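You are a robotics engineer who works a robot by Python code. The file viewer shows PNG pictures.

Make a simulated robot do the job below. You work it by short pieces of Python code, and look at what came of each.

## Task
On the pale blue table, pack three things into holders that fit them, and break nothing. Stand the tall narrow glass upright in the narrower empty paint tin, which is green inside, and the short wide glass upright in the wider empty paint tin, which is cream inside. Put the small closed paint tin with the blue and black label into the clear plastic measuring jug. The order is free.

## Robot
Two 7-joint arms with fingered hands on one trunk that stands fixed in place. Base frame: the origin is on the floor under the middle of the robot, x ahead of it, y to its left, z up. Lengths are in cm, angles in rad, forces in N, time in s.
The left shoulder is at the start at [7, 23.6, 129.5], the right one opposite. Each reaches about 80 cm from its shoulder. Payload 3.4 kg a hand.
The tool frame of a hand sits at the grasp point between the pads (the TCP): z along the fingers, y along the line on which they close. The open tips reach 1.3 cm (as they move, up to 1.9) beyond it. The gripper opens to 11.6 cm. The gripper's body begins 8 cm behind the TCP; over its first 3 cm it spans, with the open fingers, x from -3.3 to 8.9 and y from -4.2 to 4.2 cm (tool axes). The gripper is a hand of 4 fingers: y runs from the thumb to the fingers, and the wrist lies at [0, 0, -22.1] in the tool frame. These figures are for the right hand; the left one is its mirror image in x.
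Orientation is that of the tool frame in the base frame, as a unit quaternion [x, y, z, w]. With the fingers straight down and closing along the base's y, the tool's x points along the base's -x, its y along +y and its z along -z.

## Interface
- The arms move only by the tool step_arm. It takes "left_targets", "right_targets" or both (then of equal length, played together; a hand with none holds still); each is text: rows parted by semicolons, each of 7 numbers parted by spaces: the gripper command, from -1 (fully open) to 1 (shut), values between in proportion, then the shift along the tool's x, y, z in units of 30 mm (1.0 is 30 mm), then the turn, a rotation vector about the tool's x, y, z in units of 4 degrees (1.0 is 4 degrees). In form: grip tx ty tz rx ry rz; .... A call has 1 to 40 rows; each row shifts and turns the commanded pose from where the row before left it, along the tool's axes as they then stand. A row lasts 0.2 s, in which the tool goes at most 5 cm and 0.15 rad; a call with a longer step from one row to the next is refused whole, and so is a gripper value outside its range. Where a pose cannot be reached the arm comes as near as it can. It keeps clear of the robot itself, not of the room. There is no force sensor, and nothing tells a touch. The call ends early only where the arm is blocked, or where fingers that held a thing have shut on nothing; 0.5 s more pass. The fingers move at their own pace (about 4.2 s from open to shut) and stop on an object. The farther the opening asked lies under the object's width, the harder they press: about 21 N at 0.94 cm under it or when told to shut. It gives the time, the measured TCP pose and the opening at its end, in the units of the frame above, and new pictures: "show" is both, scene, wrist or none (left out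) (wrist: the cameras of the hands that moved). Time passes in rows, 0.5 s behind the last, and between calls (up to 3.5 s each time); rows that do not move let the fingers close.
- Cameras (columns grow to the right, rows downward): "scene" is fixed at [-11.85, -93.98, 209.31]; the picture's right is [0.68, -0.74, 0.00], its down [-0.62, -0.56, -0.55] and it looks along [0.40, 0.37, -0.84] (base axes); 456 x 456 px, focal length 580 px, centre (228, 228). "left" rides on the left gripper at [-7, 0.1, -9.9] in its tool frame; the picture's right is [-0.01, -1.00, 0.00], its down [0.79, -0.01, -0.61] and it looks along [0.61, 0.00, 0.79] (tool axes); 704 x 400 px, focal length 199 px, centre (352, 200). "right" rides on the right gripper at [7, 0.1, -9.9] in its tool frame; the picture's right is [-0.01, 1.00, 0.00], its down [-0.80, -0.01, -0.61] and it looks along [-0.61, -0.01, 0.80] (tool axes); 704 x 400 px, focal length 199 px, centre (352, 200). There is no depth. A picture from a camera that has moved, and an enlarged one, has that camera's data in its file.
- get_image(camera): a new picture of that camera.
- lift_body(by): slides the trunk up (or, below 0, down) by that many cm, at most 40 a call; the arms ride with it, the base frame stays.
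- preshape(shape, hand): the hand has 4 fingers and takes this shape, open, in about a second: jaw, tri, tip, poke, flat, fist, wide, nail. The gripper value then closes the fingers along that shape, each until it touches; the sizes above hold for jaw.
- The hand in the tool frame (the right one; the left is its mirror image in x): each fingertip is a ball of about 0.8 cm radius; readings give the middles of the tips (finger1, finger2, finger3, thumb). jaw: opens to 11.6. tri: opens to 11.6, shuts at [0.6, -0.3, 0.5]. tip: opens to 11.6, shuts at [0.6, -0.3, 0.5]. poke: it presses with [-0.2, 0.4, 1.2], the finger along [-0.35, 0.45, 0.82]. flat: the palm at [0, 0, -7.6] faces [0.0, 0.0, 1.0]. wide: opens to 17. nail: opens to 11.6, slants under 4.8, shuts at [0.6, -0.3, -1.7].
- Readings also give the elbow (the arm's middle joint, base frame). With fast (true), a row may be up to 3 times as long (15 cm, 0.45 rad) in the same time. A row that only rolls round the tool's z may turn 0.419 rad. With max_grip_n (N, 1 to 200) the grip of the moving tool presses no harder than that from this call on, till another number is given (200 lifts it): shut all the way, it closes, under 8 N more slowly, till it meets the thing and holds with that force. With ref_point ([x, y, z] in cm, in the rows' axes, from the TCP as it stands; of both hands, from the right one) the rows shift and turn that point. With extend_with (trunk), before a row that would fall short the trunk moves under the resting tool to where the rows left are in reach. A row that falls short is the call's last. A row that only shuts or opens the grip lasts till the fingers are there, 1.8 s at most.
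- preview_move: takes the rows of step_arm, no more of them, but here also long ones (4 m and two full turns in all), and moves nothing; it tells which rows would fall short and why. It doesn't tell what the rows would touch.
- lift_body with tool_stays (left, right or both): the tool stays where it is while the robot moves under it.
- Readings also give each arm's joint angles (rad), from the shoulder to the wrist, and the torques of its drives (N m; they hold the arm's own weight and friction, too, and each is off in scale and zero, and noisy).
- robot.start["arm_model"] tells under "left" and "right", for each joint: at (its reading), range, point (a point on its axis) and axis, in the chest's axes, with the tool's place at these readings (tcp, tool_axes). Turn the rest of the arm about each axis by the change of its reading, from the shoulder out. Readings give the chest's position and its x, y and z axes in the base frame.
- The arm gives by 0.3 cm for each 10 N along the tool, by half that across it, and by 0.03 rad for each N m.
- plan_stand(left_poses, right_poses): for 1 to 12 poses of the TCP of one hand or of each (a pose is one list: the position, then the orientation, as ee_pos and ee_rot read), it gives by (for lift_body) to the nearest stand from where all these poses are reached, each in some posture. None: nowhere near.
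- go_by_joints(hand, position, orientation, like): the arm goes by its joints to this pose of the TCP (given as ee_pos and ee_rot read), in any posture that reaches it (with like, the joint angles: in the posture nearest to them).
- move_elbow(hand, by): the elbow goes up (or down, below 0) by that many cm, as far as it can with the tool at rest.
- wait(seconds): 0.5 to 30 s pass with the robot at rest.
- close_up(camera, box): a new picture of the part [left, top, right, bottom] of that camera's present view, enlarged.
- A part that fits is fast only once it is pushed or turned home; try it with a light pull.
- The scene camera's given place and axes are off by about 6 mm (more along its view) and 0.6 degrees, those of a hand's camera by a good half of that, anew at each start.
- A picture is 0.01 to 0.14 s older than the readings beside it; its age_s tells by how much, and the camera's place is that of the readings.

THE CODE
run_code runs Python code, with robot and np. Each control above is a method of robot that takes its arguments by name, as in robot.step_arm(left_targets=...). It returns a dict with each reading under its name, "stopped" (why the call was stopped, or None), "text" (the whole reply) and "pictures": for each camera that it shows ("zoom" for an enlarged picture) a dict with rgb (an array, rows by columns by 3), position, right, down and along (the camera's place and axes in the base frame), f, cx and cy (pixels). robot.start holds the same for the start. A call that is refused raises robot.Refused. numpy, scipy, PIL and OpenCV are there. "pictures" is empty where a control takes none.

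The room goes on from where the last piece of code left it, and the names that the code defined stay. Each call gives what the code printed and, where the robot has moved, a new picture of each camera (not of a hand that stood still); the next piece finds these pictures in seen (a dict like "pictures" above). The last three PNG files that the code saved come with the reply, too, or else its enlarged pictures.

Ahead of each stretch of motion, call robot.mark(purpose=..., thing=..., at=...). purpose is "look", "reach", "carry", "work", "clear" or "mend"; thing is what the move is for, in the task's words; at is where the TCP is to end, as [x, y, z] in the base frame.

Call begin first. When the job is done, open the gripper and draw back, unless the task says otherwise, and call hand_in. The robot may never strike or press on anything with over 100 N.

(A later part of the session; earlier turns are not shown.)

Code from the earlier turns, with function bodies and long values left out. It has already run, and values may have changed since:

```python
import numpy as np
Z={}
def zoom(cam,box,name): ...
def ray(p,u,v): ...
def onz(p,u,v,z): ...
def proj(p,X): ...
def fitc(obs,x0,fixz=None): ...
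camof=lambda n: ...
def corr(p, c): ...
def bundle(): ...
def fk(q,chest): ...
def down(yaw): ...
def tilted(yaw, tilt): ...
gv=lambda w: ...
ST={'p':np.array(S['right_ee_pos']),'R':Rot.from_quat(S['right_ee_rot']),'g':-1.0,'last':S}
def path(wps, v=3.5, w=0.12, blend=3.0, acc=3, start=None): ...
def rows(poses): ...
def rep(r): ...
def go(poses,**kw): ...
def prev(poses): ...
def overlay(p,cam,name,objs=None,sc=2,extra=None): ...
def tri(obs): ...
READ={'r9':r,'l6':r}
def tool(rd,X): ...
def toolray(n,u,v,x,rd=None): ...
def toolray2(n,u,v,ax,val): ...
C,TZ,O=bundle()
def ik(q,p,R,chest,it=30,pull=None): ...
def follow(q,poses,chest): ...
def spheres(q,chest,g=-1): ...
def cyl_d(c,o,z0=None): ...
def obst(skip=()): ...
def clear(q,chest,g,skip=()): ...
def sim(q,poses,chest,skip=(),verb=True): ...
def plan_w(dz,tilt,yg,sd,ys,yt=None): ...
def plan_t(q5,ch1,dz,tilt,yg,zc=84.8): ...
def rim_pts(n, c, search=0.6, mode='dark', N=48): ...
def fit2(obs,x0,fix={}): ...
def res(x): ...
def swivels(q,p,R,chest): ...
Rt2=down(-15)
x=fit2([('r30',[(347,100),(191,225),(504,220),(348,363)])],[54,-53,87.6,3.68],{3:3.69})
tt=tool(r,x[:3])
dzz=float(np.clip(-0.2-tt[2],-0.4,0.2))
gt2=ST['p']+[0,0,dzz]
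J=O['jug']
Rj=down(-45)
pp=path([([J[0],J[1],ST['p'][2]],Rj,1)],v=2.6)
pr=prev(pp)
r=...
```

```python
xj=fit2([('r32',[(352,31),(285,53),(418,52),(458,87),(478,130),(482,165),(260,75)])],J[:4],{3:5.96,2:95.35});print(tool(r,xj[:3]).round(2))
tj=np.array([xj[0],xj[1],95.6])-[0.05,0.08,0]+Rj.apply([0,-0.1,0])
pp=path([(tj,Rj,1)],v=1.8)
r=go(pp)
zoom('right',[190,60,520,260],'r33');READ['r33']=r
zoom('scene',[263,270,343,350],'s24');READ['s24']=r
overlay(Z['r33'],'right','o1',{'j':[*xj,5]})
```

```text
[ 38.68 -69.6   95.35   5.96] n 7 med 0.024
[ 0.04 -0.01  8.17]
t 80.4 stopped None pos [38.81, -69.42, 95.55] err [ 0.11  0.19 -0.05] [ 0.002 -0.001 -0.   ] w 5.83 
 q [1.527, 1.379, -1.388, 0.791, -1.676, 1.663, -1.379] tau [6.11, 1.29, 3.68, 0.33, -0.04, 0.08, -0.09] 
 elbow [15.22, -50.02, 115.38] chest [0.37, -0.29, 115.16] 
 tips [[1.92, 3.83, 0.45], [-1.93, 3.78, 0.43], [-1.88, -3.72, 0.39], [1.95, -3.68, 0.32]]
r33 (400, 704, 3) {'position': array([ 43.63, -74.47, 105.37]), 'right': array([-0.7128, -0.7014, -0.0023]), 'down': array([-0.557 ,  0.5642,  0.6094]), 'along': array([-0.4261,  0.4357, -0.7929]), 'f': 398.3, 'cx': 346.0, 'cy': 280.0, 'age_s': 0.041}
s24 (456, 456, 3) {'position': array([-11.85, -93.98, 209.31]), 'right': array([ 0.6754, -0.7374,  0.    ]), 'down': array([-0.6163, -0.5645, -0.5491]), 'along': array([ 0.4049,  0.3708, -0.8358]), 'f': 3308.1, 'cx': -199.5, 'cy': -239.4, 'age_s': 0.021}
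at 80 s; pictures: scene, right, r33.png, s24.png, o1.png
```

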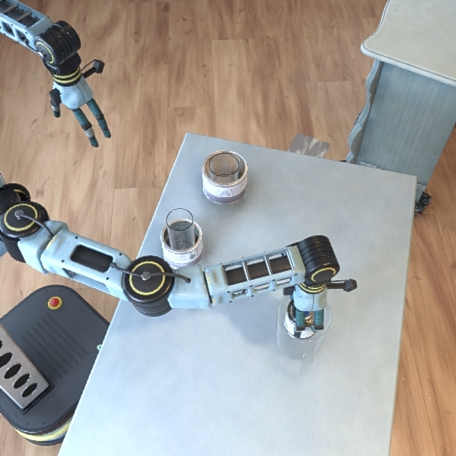

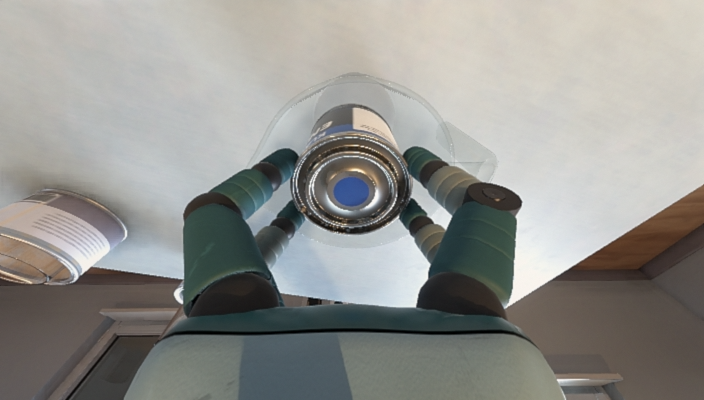

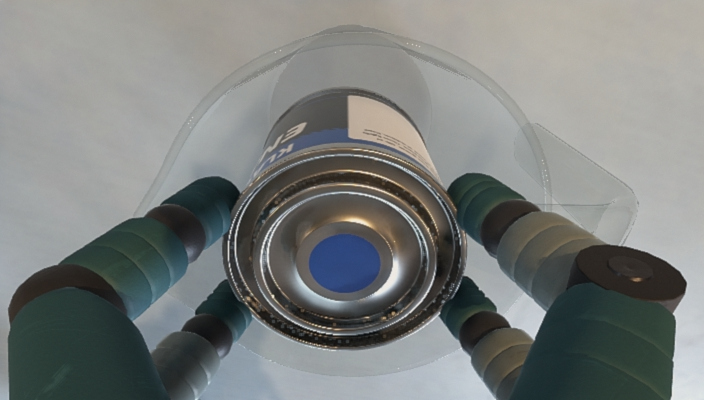

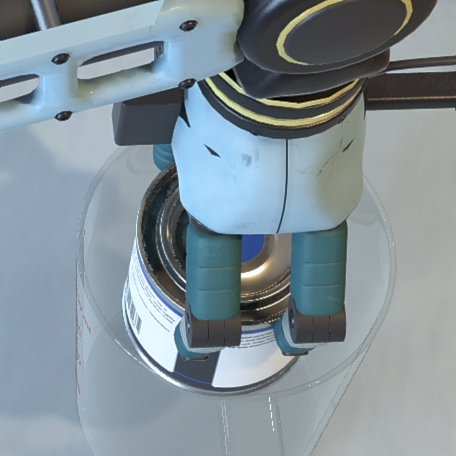

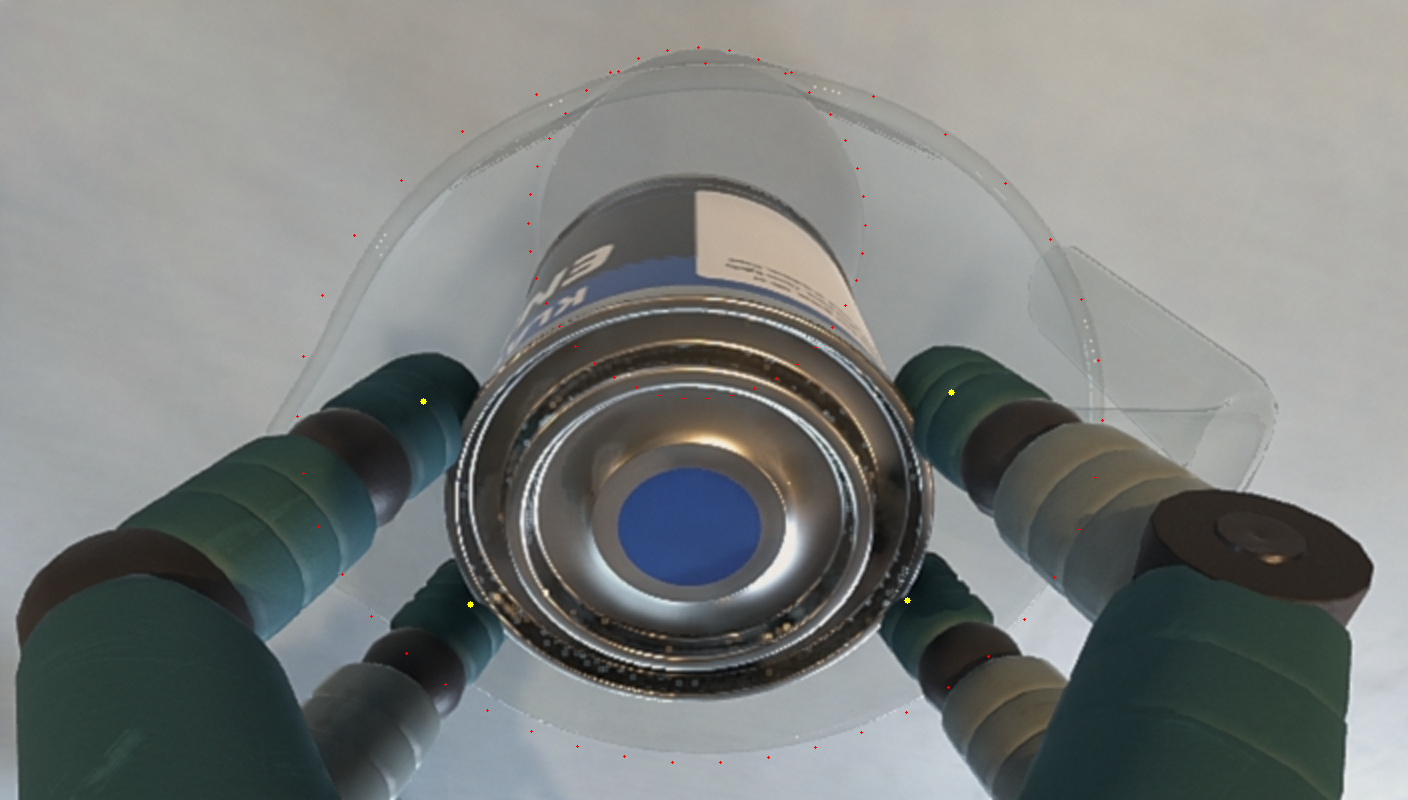

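```python
pj=[(352,32),(470,68),(525,121),(551,205),(250,64),(200,102),(345,376),(430,363),(265,362),(510,305)]
for fx in({2:95.35},{3:5.96},{2:95.2}):
    xj=fit2([('r33',pj)],J[:4],fx);print(tool(r,xj[:3]).round(2))
xj=fit2([('r33',pj),('r32',[(352,31),(285,53),(418,52),(458,87),(478,130),(482,165),(260,75)])],J[:4]);print(tool(r,xj[:3]).round(2))
zt=tool(r,xj[:3])[2]
for u,v in [(160,165),(135,216),(168,170),(143,216),(541,170),(549,170),(170,295),(522,290)]:
    X=toolray2('r33',u,v,2,zt);print((u,v),X,np.hypot(*X[:2]).round(2),np.degrees(np.arctan2(X[0],abs(X[1]))).round())
xt=fit2([('r33',[(345,144),(222,245),(467,243),(345,351)])],[38.7,-69.5,95.7,3.69],{3:3.69});print('tin',tool(r,xt[:3]).round(2))
```

```text
[ 38.68 -69.77  95.35   5.78] n 10 med 0.026
[0.15 0.34 0.2 ]
[ 38.53 -69.62  95.02   5.96] n 10 med 0.026
[-0.06  0.34  0.53]
[ 38.61 -69.7   95.2    5.86] n 10 med 0.026
[0.06 0.34 0.35]
[ 38.72 -69.76  95.36   5.8 ] n 17 med 0.031
[0.18 0.31 0.19]
(160, 165) [ 3.07 -4.77  0.19] 5.67 33.0
(135, 216) [ 1.57 -5.94  0.19] 6.14 15.0
(168, 170) [ 2.93 -4.6   0.19] 5.45 32.0
(143, 216) [ 1.57 -5.71  0.19] 5.92 15.0
(541, 170) [2.78 5.35 0.19] 6.03 27.0
(549, 170) [2.78 5.56 0.19] 6.22 27.0
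(170, 295) [-1.36 -5.76  0.19] 5.92 -13.0
(522, 290) [-1.32  5.87  0.19] 6.02 -13.0
[ 38.72 -69.42  95.7    3.69] n 4 med 0.025
tin [-0.06  0.06 -0.15]
at 80 s; pictures: none, as the robot has not moved
```

```python
p1=ST['p']+Rj.apply([0.12,0.13,0])
pp=[(np.array([p1[0],p1[1],z]),Rj,1.0) for z in(95.3,94.8,94.3,93.9,93.65,93.5)]
r=go(pp)
zoom('right',[190,60,520,260],'r34');READ['r34']=r
zoom('scene',[263,275,343,355],'s25')
```

```text
t 82.3 stopped None pos [38.79, -69.82, 93.46] err [ 0.1  -0.03 -0.04] [ 0.002 -0.001  0.001] w 5.84 
 q [1.47, 1.374, -1.398, 0.771, -1.637, 1.606, -1.391] tau [6.14, 1.91, 3.56, 0.07, -0.04, -0.06, -0.1] 
 elbow [15.22, -50.01, 114.84] chest [0.35, -0.28, 115.16] 
 tips [[1.91, 3.77, 0.39], [-1.93, 3.78, 0.43], [-1.88, -3.72, 0.39], [1.77, -3.72, 0.41]]
r34 (400, 704, 3) {'position': array([ 43.6 , -74.76, 103.27]), 'right': array([-7.123e-01, -7.019e-01, -2.000e-04]), 'down': array([-0.5572,  0.5652,  0.6084]), 'along': array([-0.4269,  0.4334, -0.7937]), 'f': 398.3, 'cx': 346.0, 'cy': 280.0, 'age_s': 0.051}
s25 (456, 456, 3) {'position': array([-11.85, -93.98, 209.31]), 'right': array([ 0.6754, -0.7374,  0.    ]), 'down': array([-0.6163, -0.5645, -0.5491]), 'along': array([ 0.4049,  0.3708, -0.8358]), 'f': 3308.1, 'cx': -199.5, 'cy': -267.9, 'age_s': 0.031}
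at 82 s; pictures: scene, right, r34.png, s25.png
```

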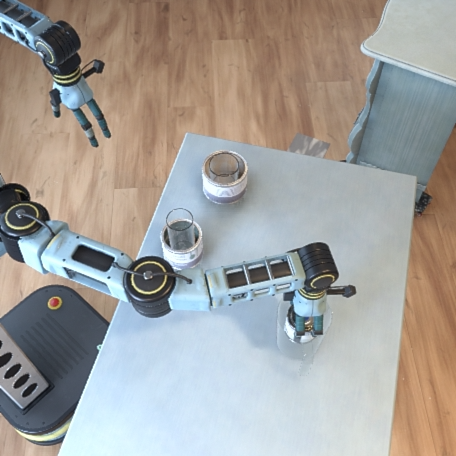

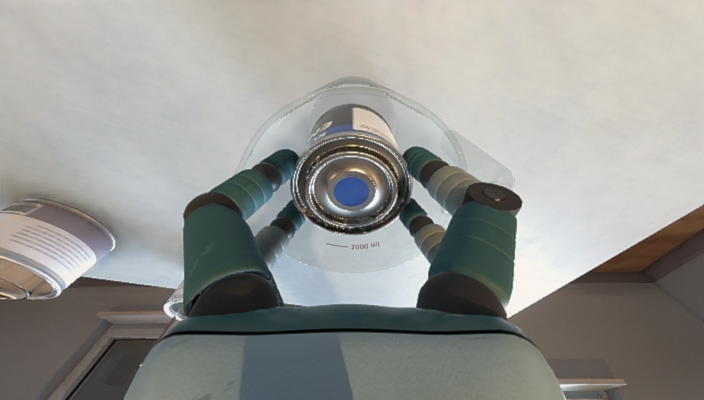

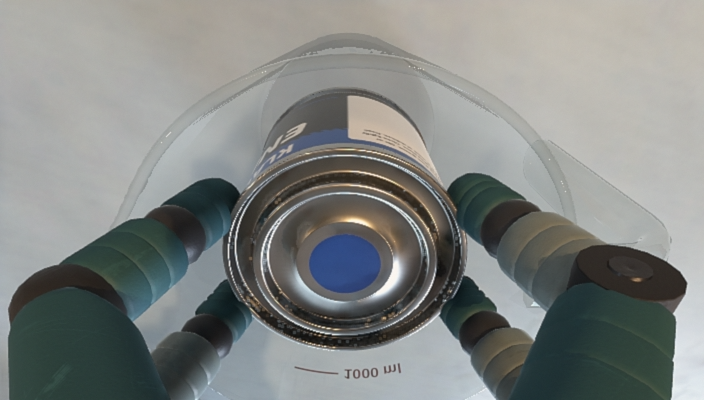

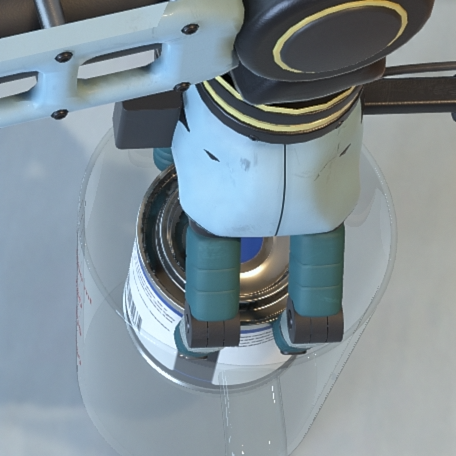

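```python
p0=ST['p'].copy()
robot.mark(purpose='clear',thing='small closed paint tin',at=[36,-60,108])
r=go([(p0,Rj,gv(6.55)),(p0,Rj,gv(6.55))])
zoom('right',[190,40,520,240],'r35');READ['r35']=r
zoom('scene',[255,275,355,375],'s26')
```

```text
t 87.8 stopped None pos [38.79, -69.81, 93.44] err [ 0.1  -0.02 -0.06] [ 0.002 -0.001  0.001] w 6.07 
 q [1.468, 1.37, -1.398, 0.766, -1.635, 1.604, -1.395] tau [5.34, 2.07, 2.94, -0.3, -0.16, 0.13, -0.04] 
 elbow [15.22, -50.01, 114.84] chest [0.31, -0.26, 115.34] 
 tips [[1.88, 3.89, 0.38], [-1.88, 4.02, 0.6], [-1.89, -3.8, 0.4], [1.85, -3.9, 0.39]]
r35 (400, 704, 3) {'position': array([ 43.6 , -74.76, 103.26]), 'right': array([-0.712 , -0.7022, -0.0012]), 'down': array([-0.5581,  0.5647,  0.6082]), 'along': array([-0.4263,  0.4336, -0.7939]), 'f': 398.3, 'cx': 346.0, 'cy': 320.0, 'age_s': 0.047}
s26 (456, 456, 3) {'position': array([-11.85, -93.98, 209.31]), 'right': array([ 0.6754, -0.7374,  0.    ]), 'down': array([-0.6163, -0.5645, -0.5491]), 'along': array([ 0.4049,  0.3708, -0.8358]), 'f': 2646.5, 'cx': -123.1, 'cy': -214.3, 'age_s': 0.027}
at 88 s; pictures: scene, r35.png, s26.png
```

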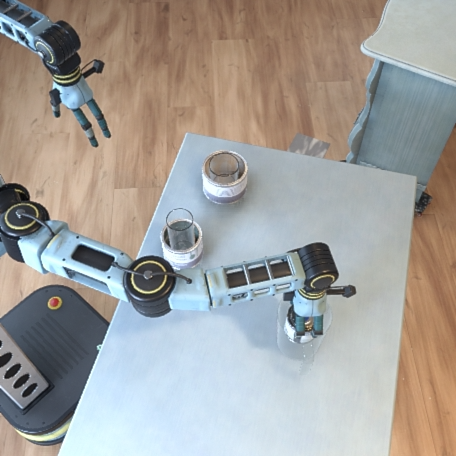

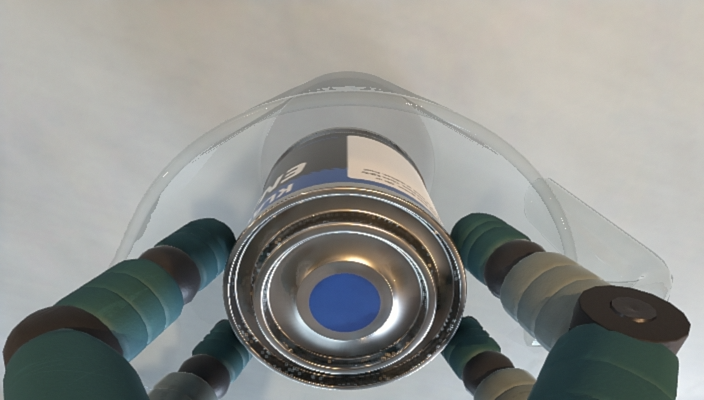

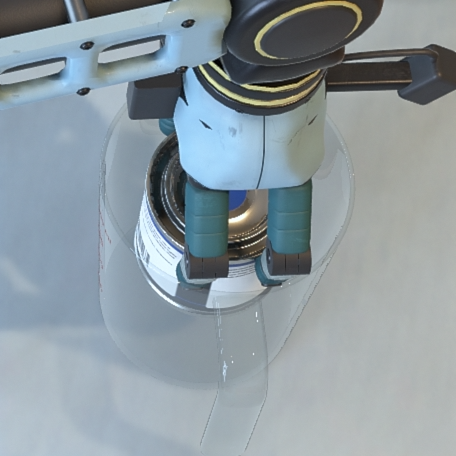

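```python
p0=ST['p'].copy()
robot.mark(purpose='mend',thing='small closed paint tin',at=list(p0+[0,0,1]))
r=go([(p0,Rj,1.0),(p0+[0,0,0.25],Rj,1.0),(p0+[0,0,0.7],Rj,1.0),(p0+[0,0,1.0],Rj,1.0)],max_grip_n=14)
robot.mark(purpose='clear',thing='small closed paint tin',at=list(p0+[0,0,1]))
r=go([(p0+[0,0,1.0],Rj,gv(6.8))])
zoom('right',[190,40,520,240],'r36');READ['r36']=r
zoom('scene',[255,275,355,375],'s27')
```

```text
t 89.4 stopped None pos [38.72, -69.59, 94.47] err [ 0.03  0.2  -0.03] [ 0.002 -0.001  0.001] w 5.75 
 q [1.496, 1.374, -1.388, 0.773, -1.66, 1.634, -1.391] tau [6.3, 1.17, 3.63, -0.11, -0.07, 0.17, -0.07] 
 elbow [15.16, -49.82, 115.24] chest [0.24, -0.44, 115.25] 
 tips [[1.86, 3.85, 0.36], [-1.94, 3.79, 0.42], [-1.85, -3.71, 0.52], [1.94, -3.65, 0.37]]
t 90.4 stopped None pos [38.74, -69.58, 94.46] err [ 0.05  0.21 -0.04] [ 0.002 -0.001  0.001] w 6.71 
 q [1.496, 1.37, -1.388, 0.764, -1.66, 1.634, -1.395] tau [4.75, 1.22, 2.87, 0.14, -0.05, 0.09, -0.17] 
 elbow [15.29, -49.96, 115.17] chest [0.33, -0.21, 115.16] 
 tips [[1.86, 4.2, 0.5], [-1.91, 4.21, 0.55], [-1.95, -4.14, 0.44], [1.89, -4.15, 0.4]]
r36 (400, 704, 3) {'position': array([ 43.74, -74.83, 104.35]), 'right': array([-0.7123, -0.7019, -0.0016]), 'down': array([-0.5576,  0.5645,  0.6086]), 'along': array([-0.4262,  0.4344, -0.7934]), 'f': 398.3, 'cx': 346.0, 'cy': 320.0, 'age_s': 0.021}
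s27 (456, 456, 3) {'position': array([-11.85, -93.98, 209.31]), 'right': array([ 0.6754, -0.7374,  0.    ]), 'down': array([-0.6163, -0.5645, -0.5491]), 'along': array([ 0.4049,  0.3708, -0.8358]), 'f': 2646.5, 'cx': -123.1, 'cy': -214.3, 'age_s': 0.034}
at 90 s; pictures: scene, right, r36.png, s27.png
```

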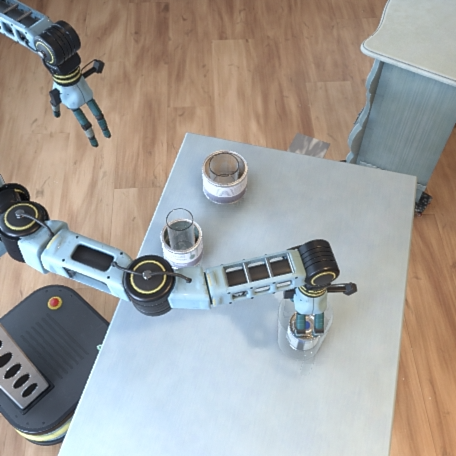

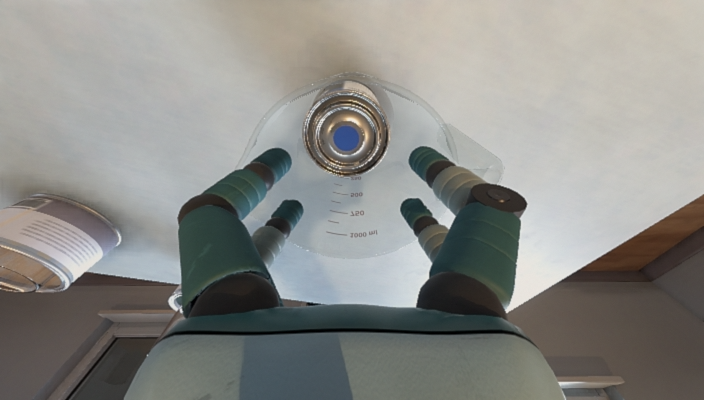

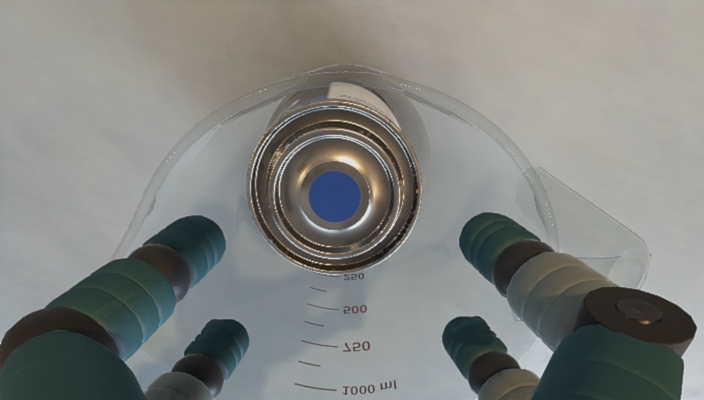

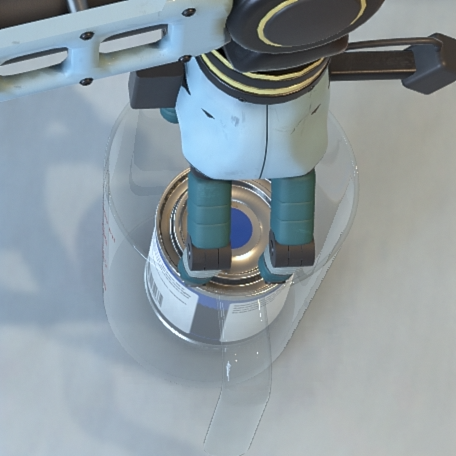

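```python
p0=ST['p'].copy();pe=np.array([24,-64,107.])
robot.mark(purpose='clear',thing='small closed paint tin',at=list(pe))
pp=[(p0,Rj,gv(6.1)),(p0+[0,0,0.5],Rj,gv(6.1)),(p0+[0,0,1.4],Rj,gv(6.1)),(p0+[0,0,2.6],Rj,gv(6.1)),(p0+[0,0,4],Rj,gv(6.1))]
pp+=path([(p0+[-0.5,0.5,8.5],Rj,gv(7.5)),(pe,down(-55),-1)],start=pp[-1],v=2.6,acc=1)
pp+=[pp[-1]]*0
sim(r['right_joint angles'],pp,r['chest position'],skip=['small'])
pr=prev(pp)
if 'every row is in reach' in pr['text']:
    r=go(pp)
    zoom('scene',[255,275,355,375],'s28')
    zoom('scene',[150,140,280,280],'s29')
    zoom('left',[460,20,660,135],'l9')
```

```text
16 rows; maxerr 0.31 maxdq 0.14 q [ 1.52  1.93 -1.1   1.51 -1.58  1.99 -1.03] elbow [ -0.2 -50.1 116.8] {'jug': (-2.4, 'tip'), 'spout': (-0.9, 'tip'), 'handle': (3.8, 'tip')}
16 every row is in reach
right fingertips at the last pose, as now bent (base frame): [[21.7, -67.8, 106.4], [19.5, -64.7, 106.4], [26.3, -60.0, 106.4], [28.5, -63.0, 106.5]]
t 94.3 stopped None pos [24.25, -63.88, 106.95] err [ 0.25  0.12 -0.05] [-0.001  0.003 -0.   ] w 11.6 
 q [1.587, 1.929, -1.143, 1.532, -1.599, 2.014, -1.014] tau [-0.47, 0.88, 4.51, 0.15, 0.01, 0.16, -0.06] 
 elbow [-0.2, -49.92, 116.54] chest [0.21, -0.23, 115.16] 
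 tips [[1.89, 6.6, 0.44], [-1.9, 6.55, 0.53], [-1.84, -6.62, 0.49], [1.89, -6.59, 0.53]]
s28 (456, 456, 3) {'position': array([-11.85, -93.98, 209.31]), 'right': array([ 0.6754, -0.7374,  0.    ]), 'down': array([-0.6163, -0.5645, -0.5491]), 'along': array([ 0.4049,  0.3708, -0.8358]), 'f': 2646.5, 'cx': -123.1, 'cy': -214.3, 'age_s': 0.036}
s29 (456, 456, 3) {'position': array([-11.85, -93.98, 209.31]), 'right': array([ 0.6754, -0.7374,  0.    ]), 'down': array([-0.6163, -0.5645, -0.5491]), 'along': array([ 0.4049,  0.3708, -0.8358]), 'f': 1890.3, 'cx': 270.3, 'cy': 286.6, 'age_s': 0.036}
l9 (400, 704, 3) {'position': array([ 41.2 ,  -6.48, 121.85]), 'right': array([ 0.0088, -0.9999, -0.0011]), 'down': array([-0.7938, -0.0077,  0.6082]), 'along': array([-0.6082, -0.0044, -0.7937]), 'f': 692.6, 'cx': -371.5, 'cy': 626.1, 'age_s': 0.023}
at 94 s; pictures: scene, right, s28.png, s29.png, l9.png
```

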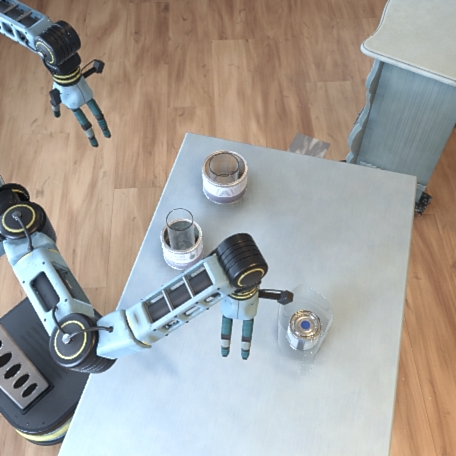

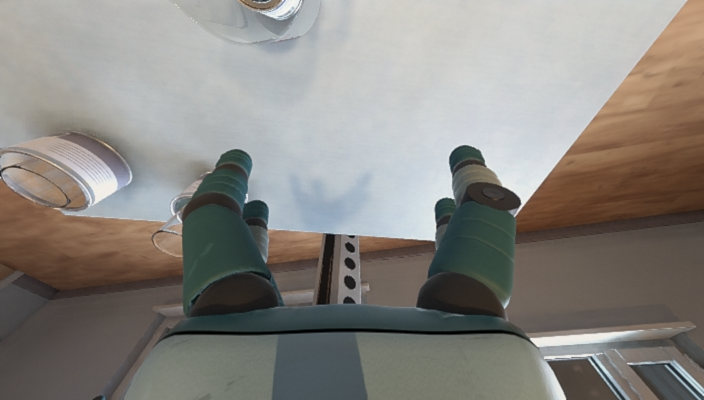

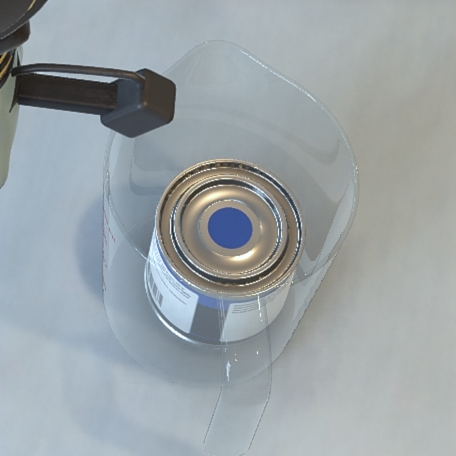

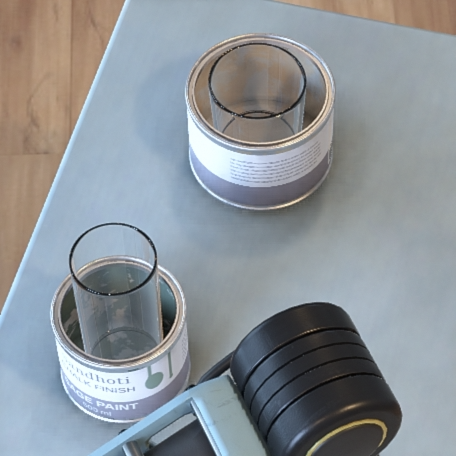

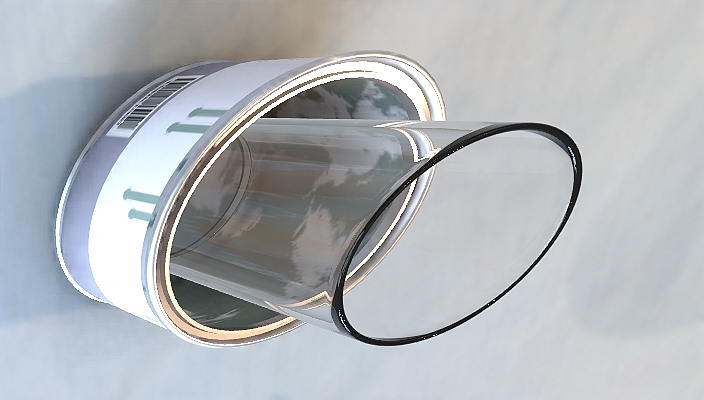

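Request:
hand_in()

```text
Handed in.
```

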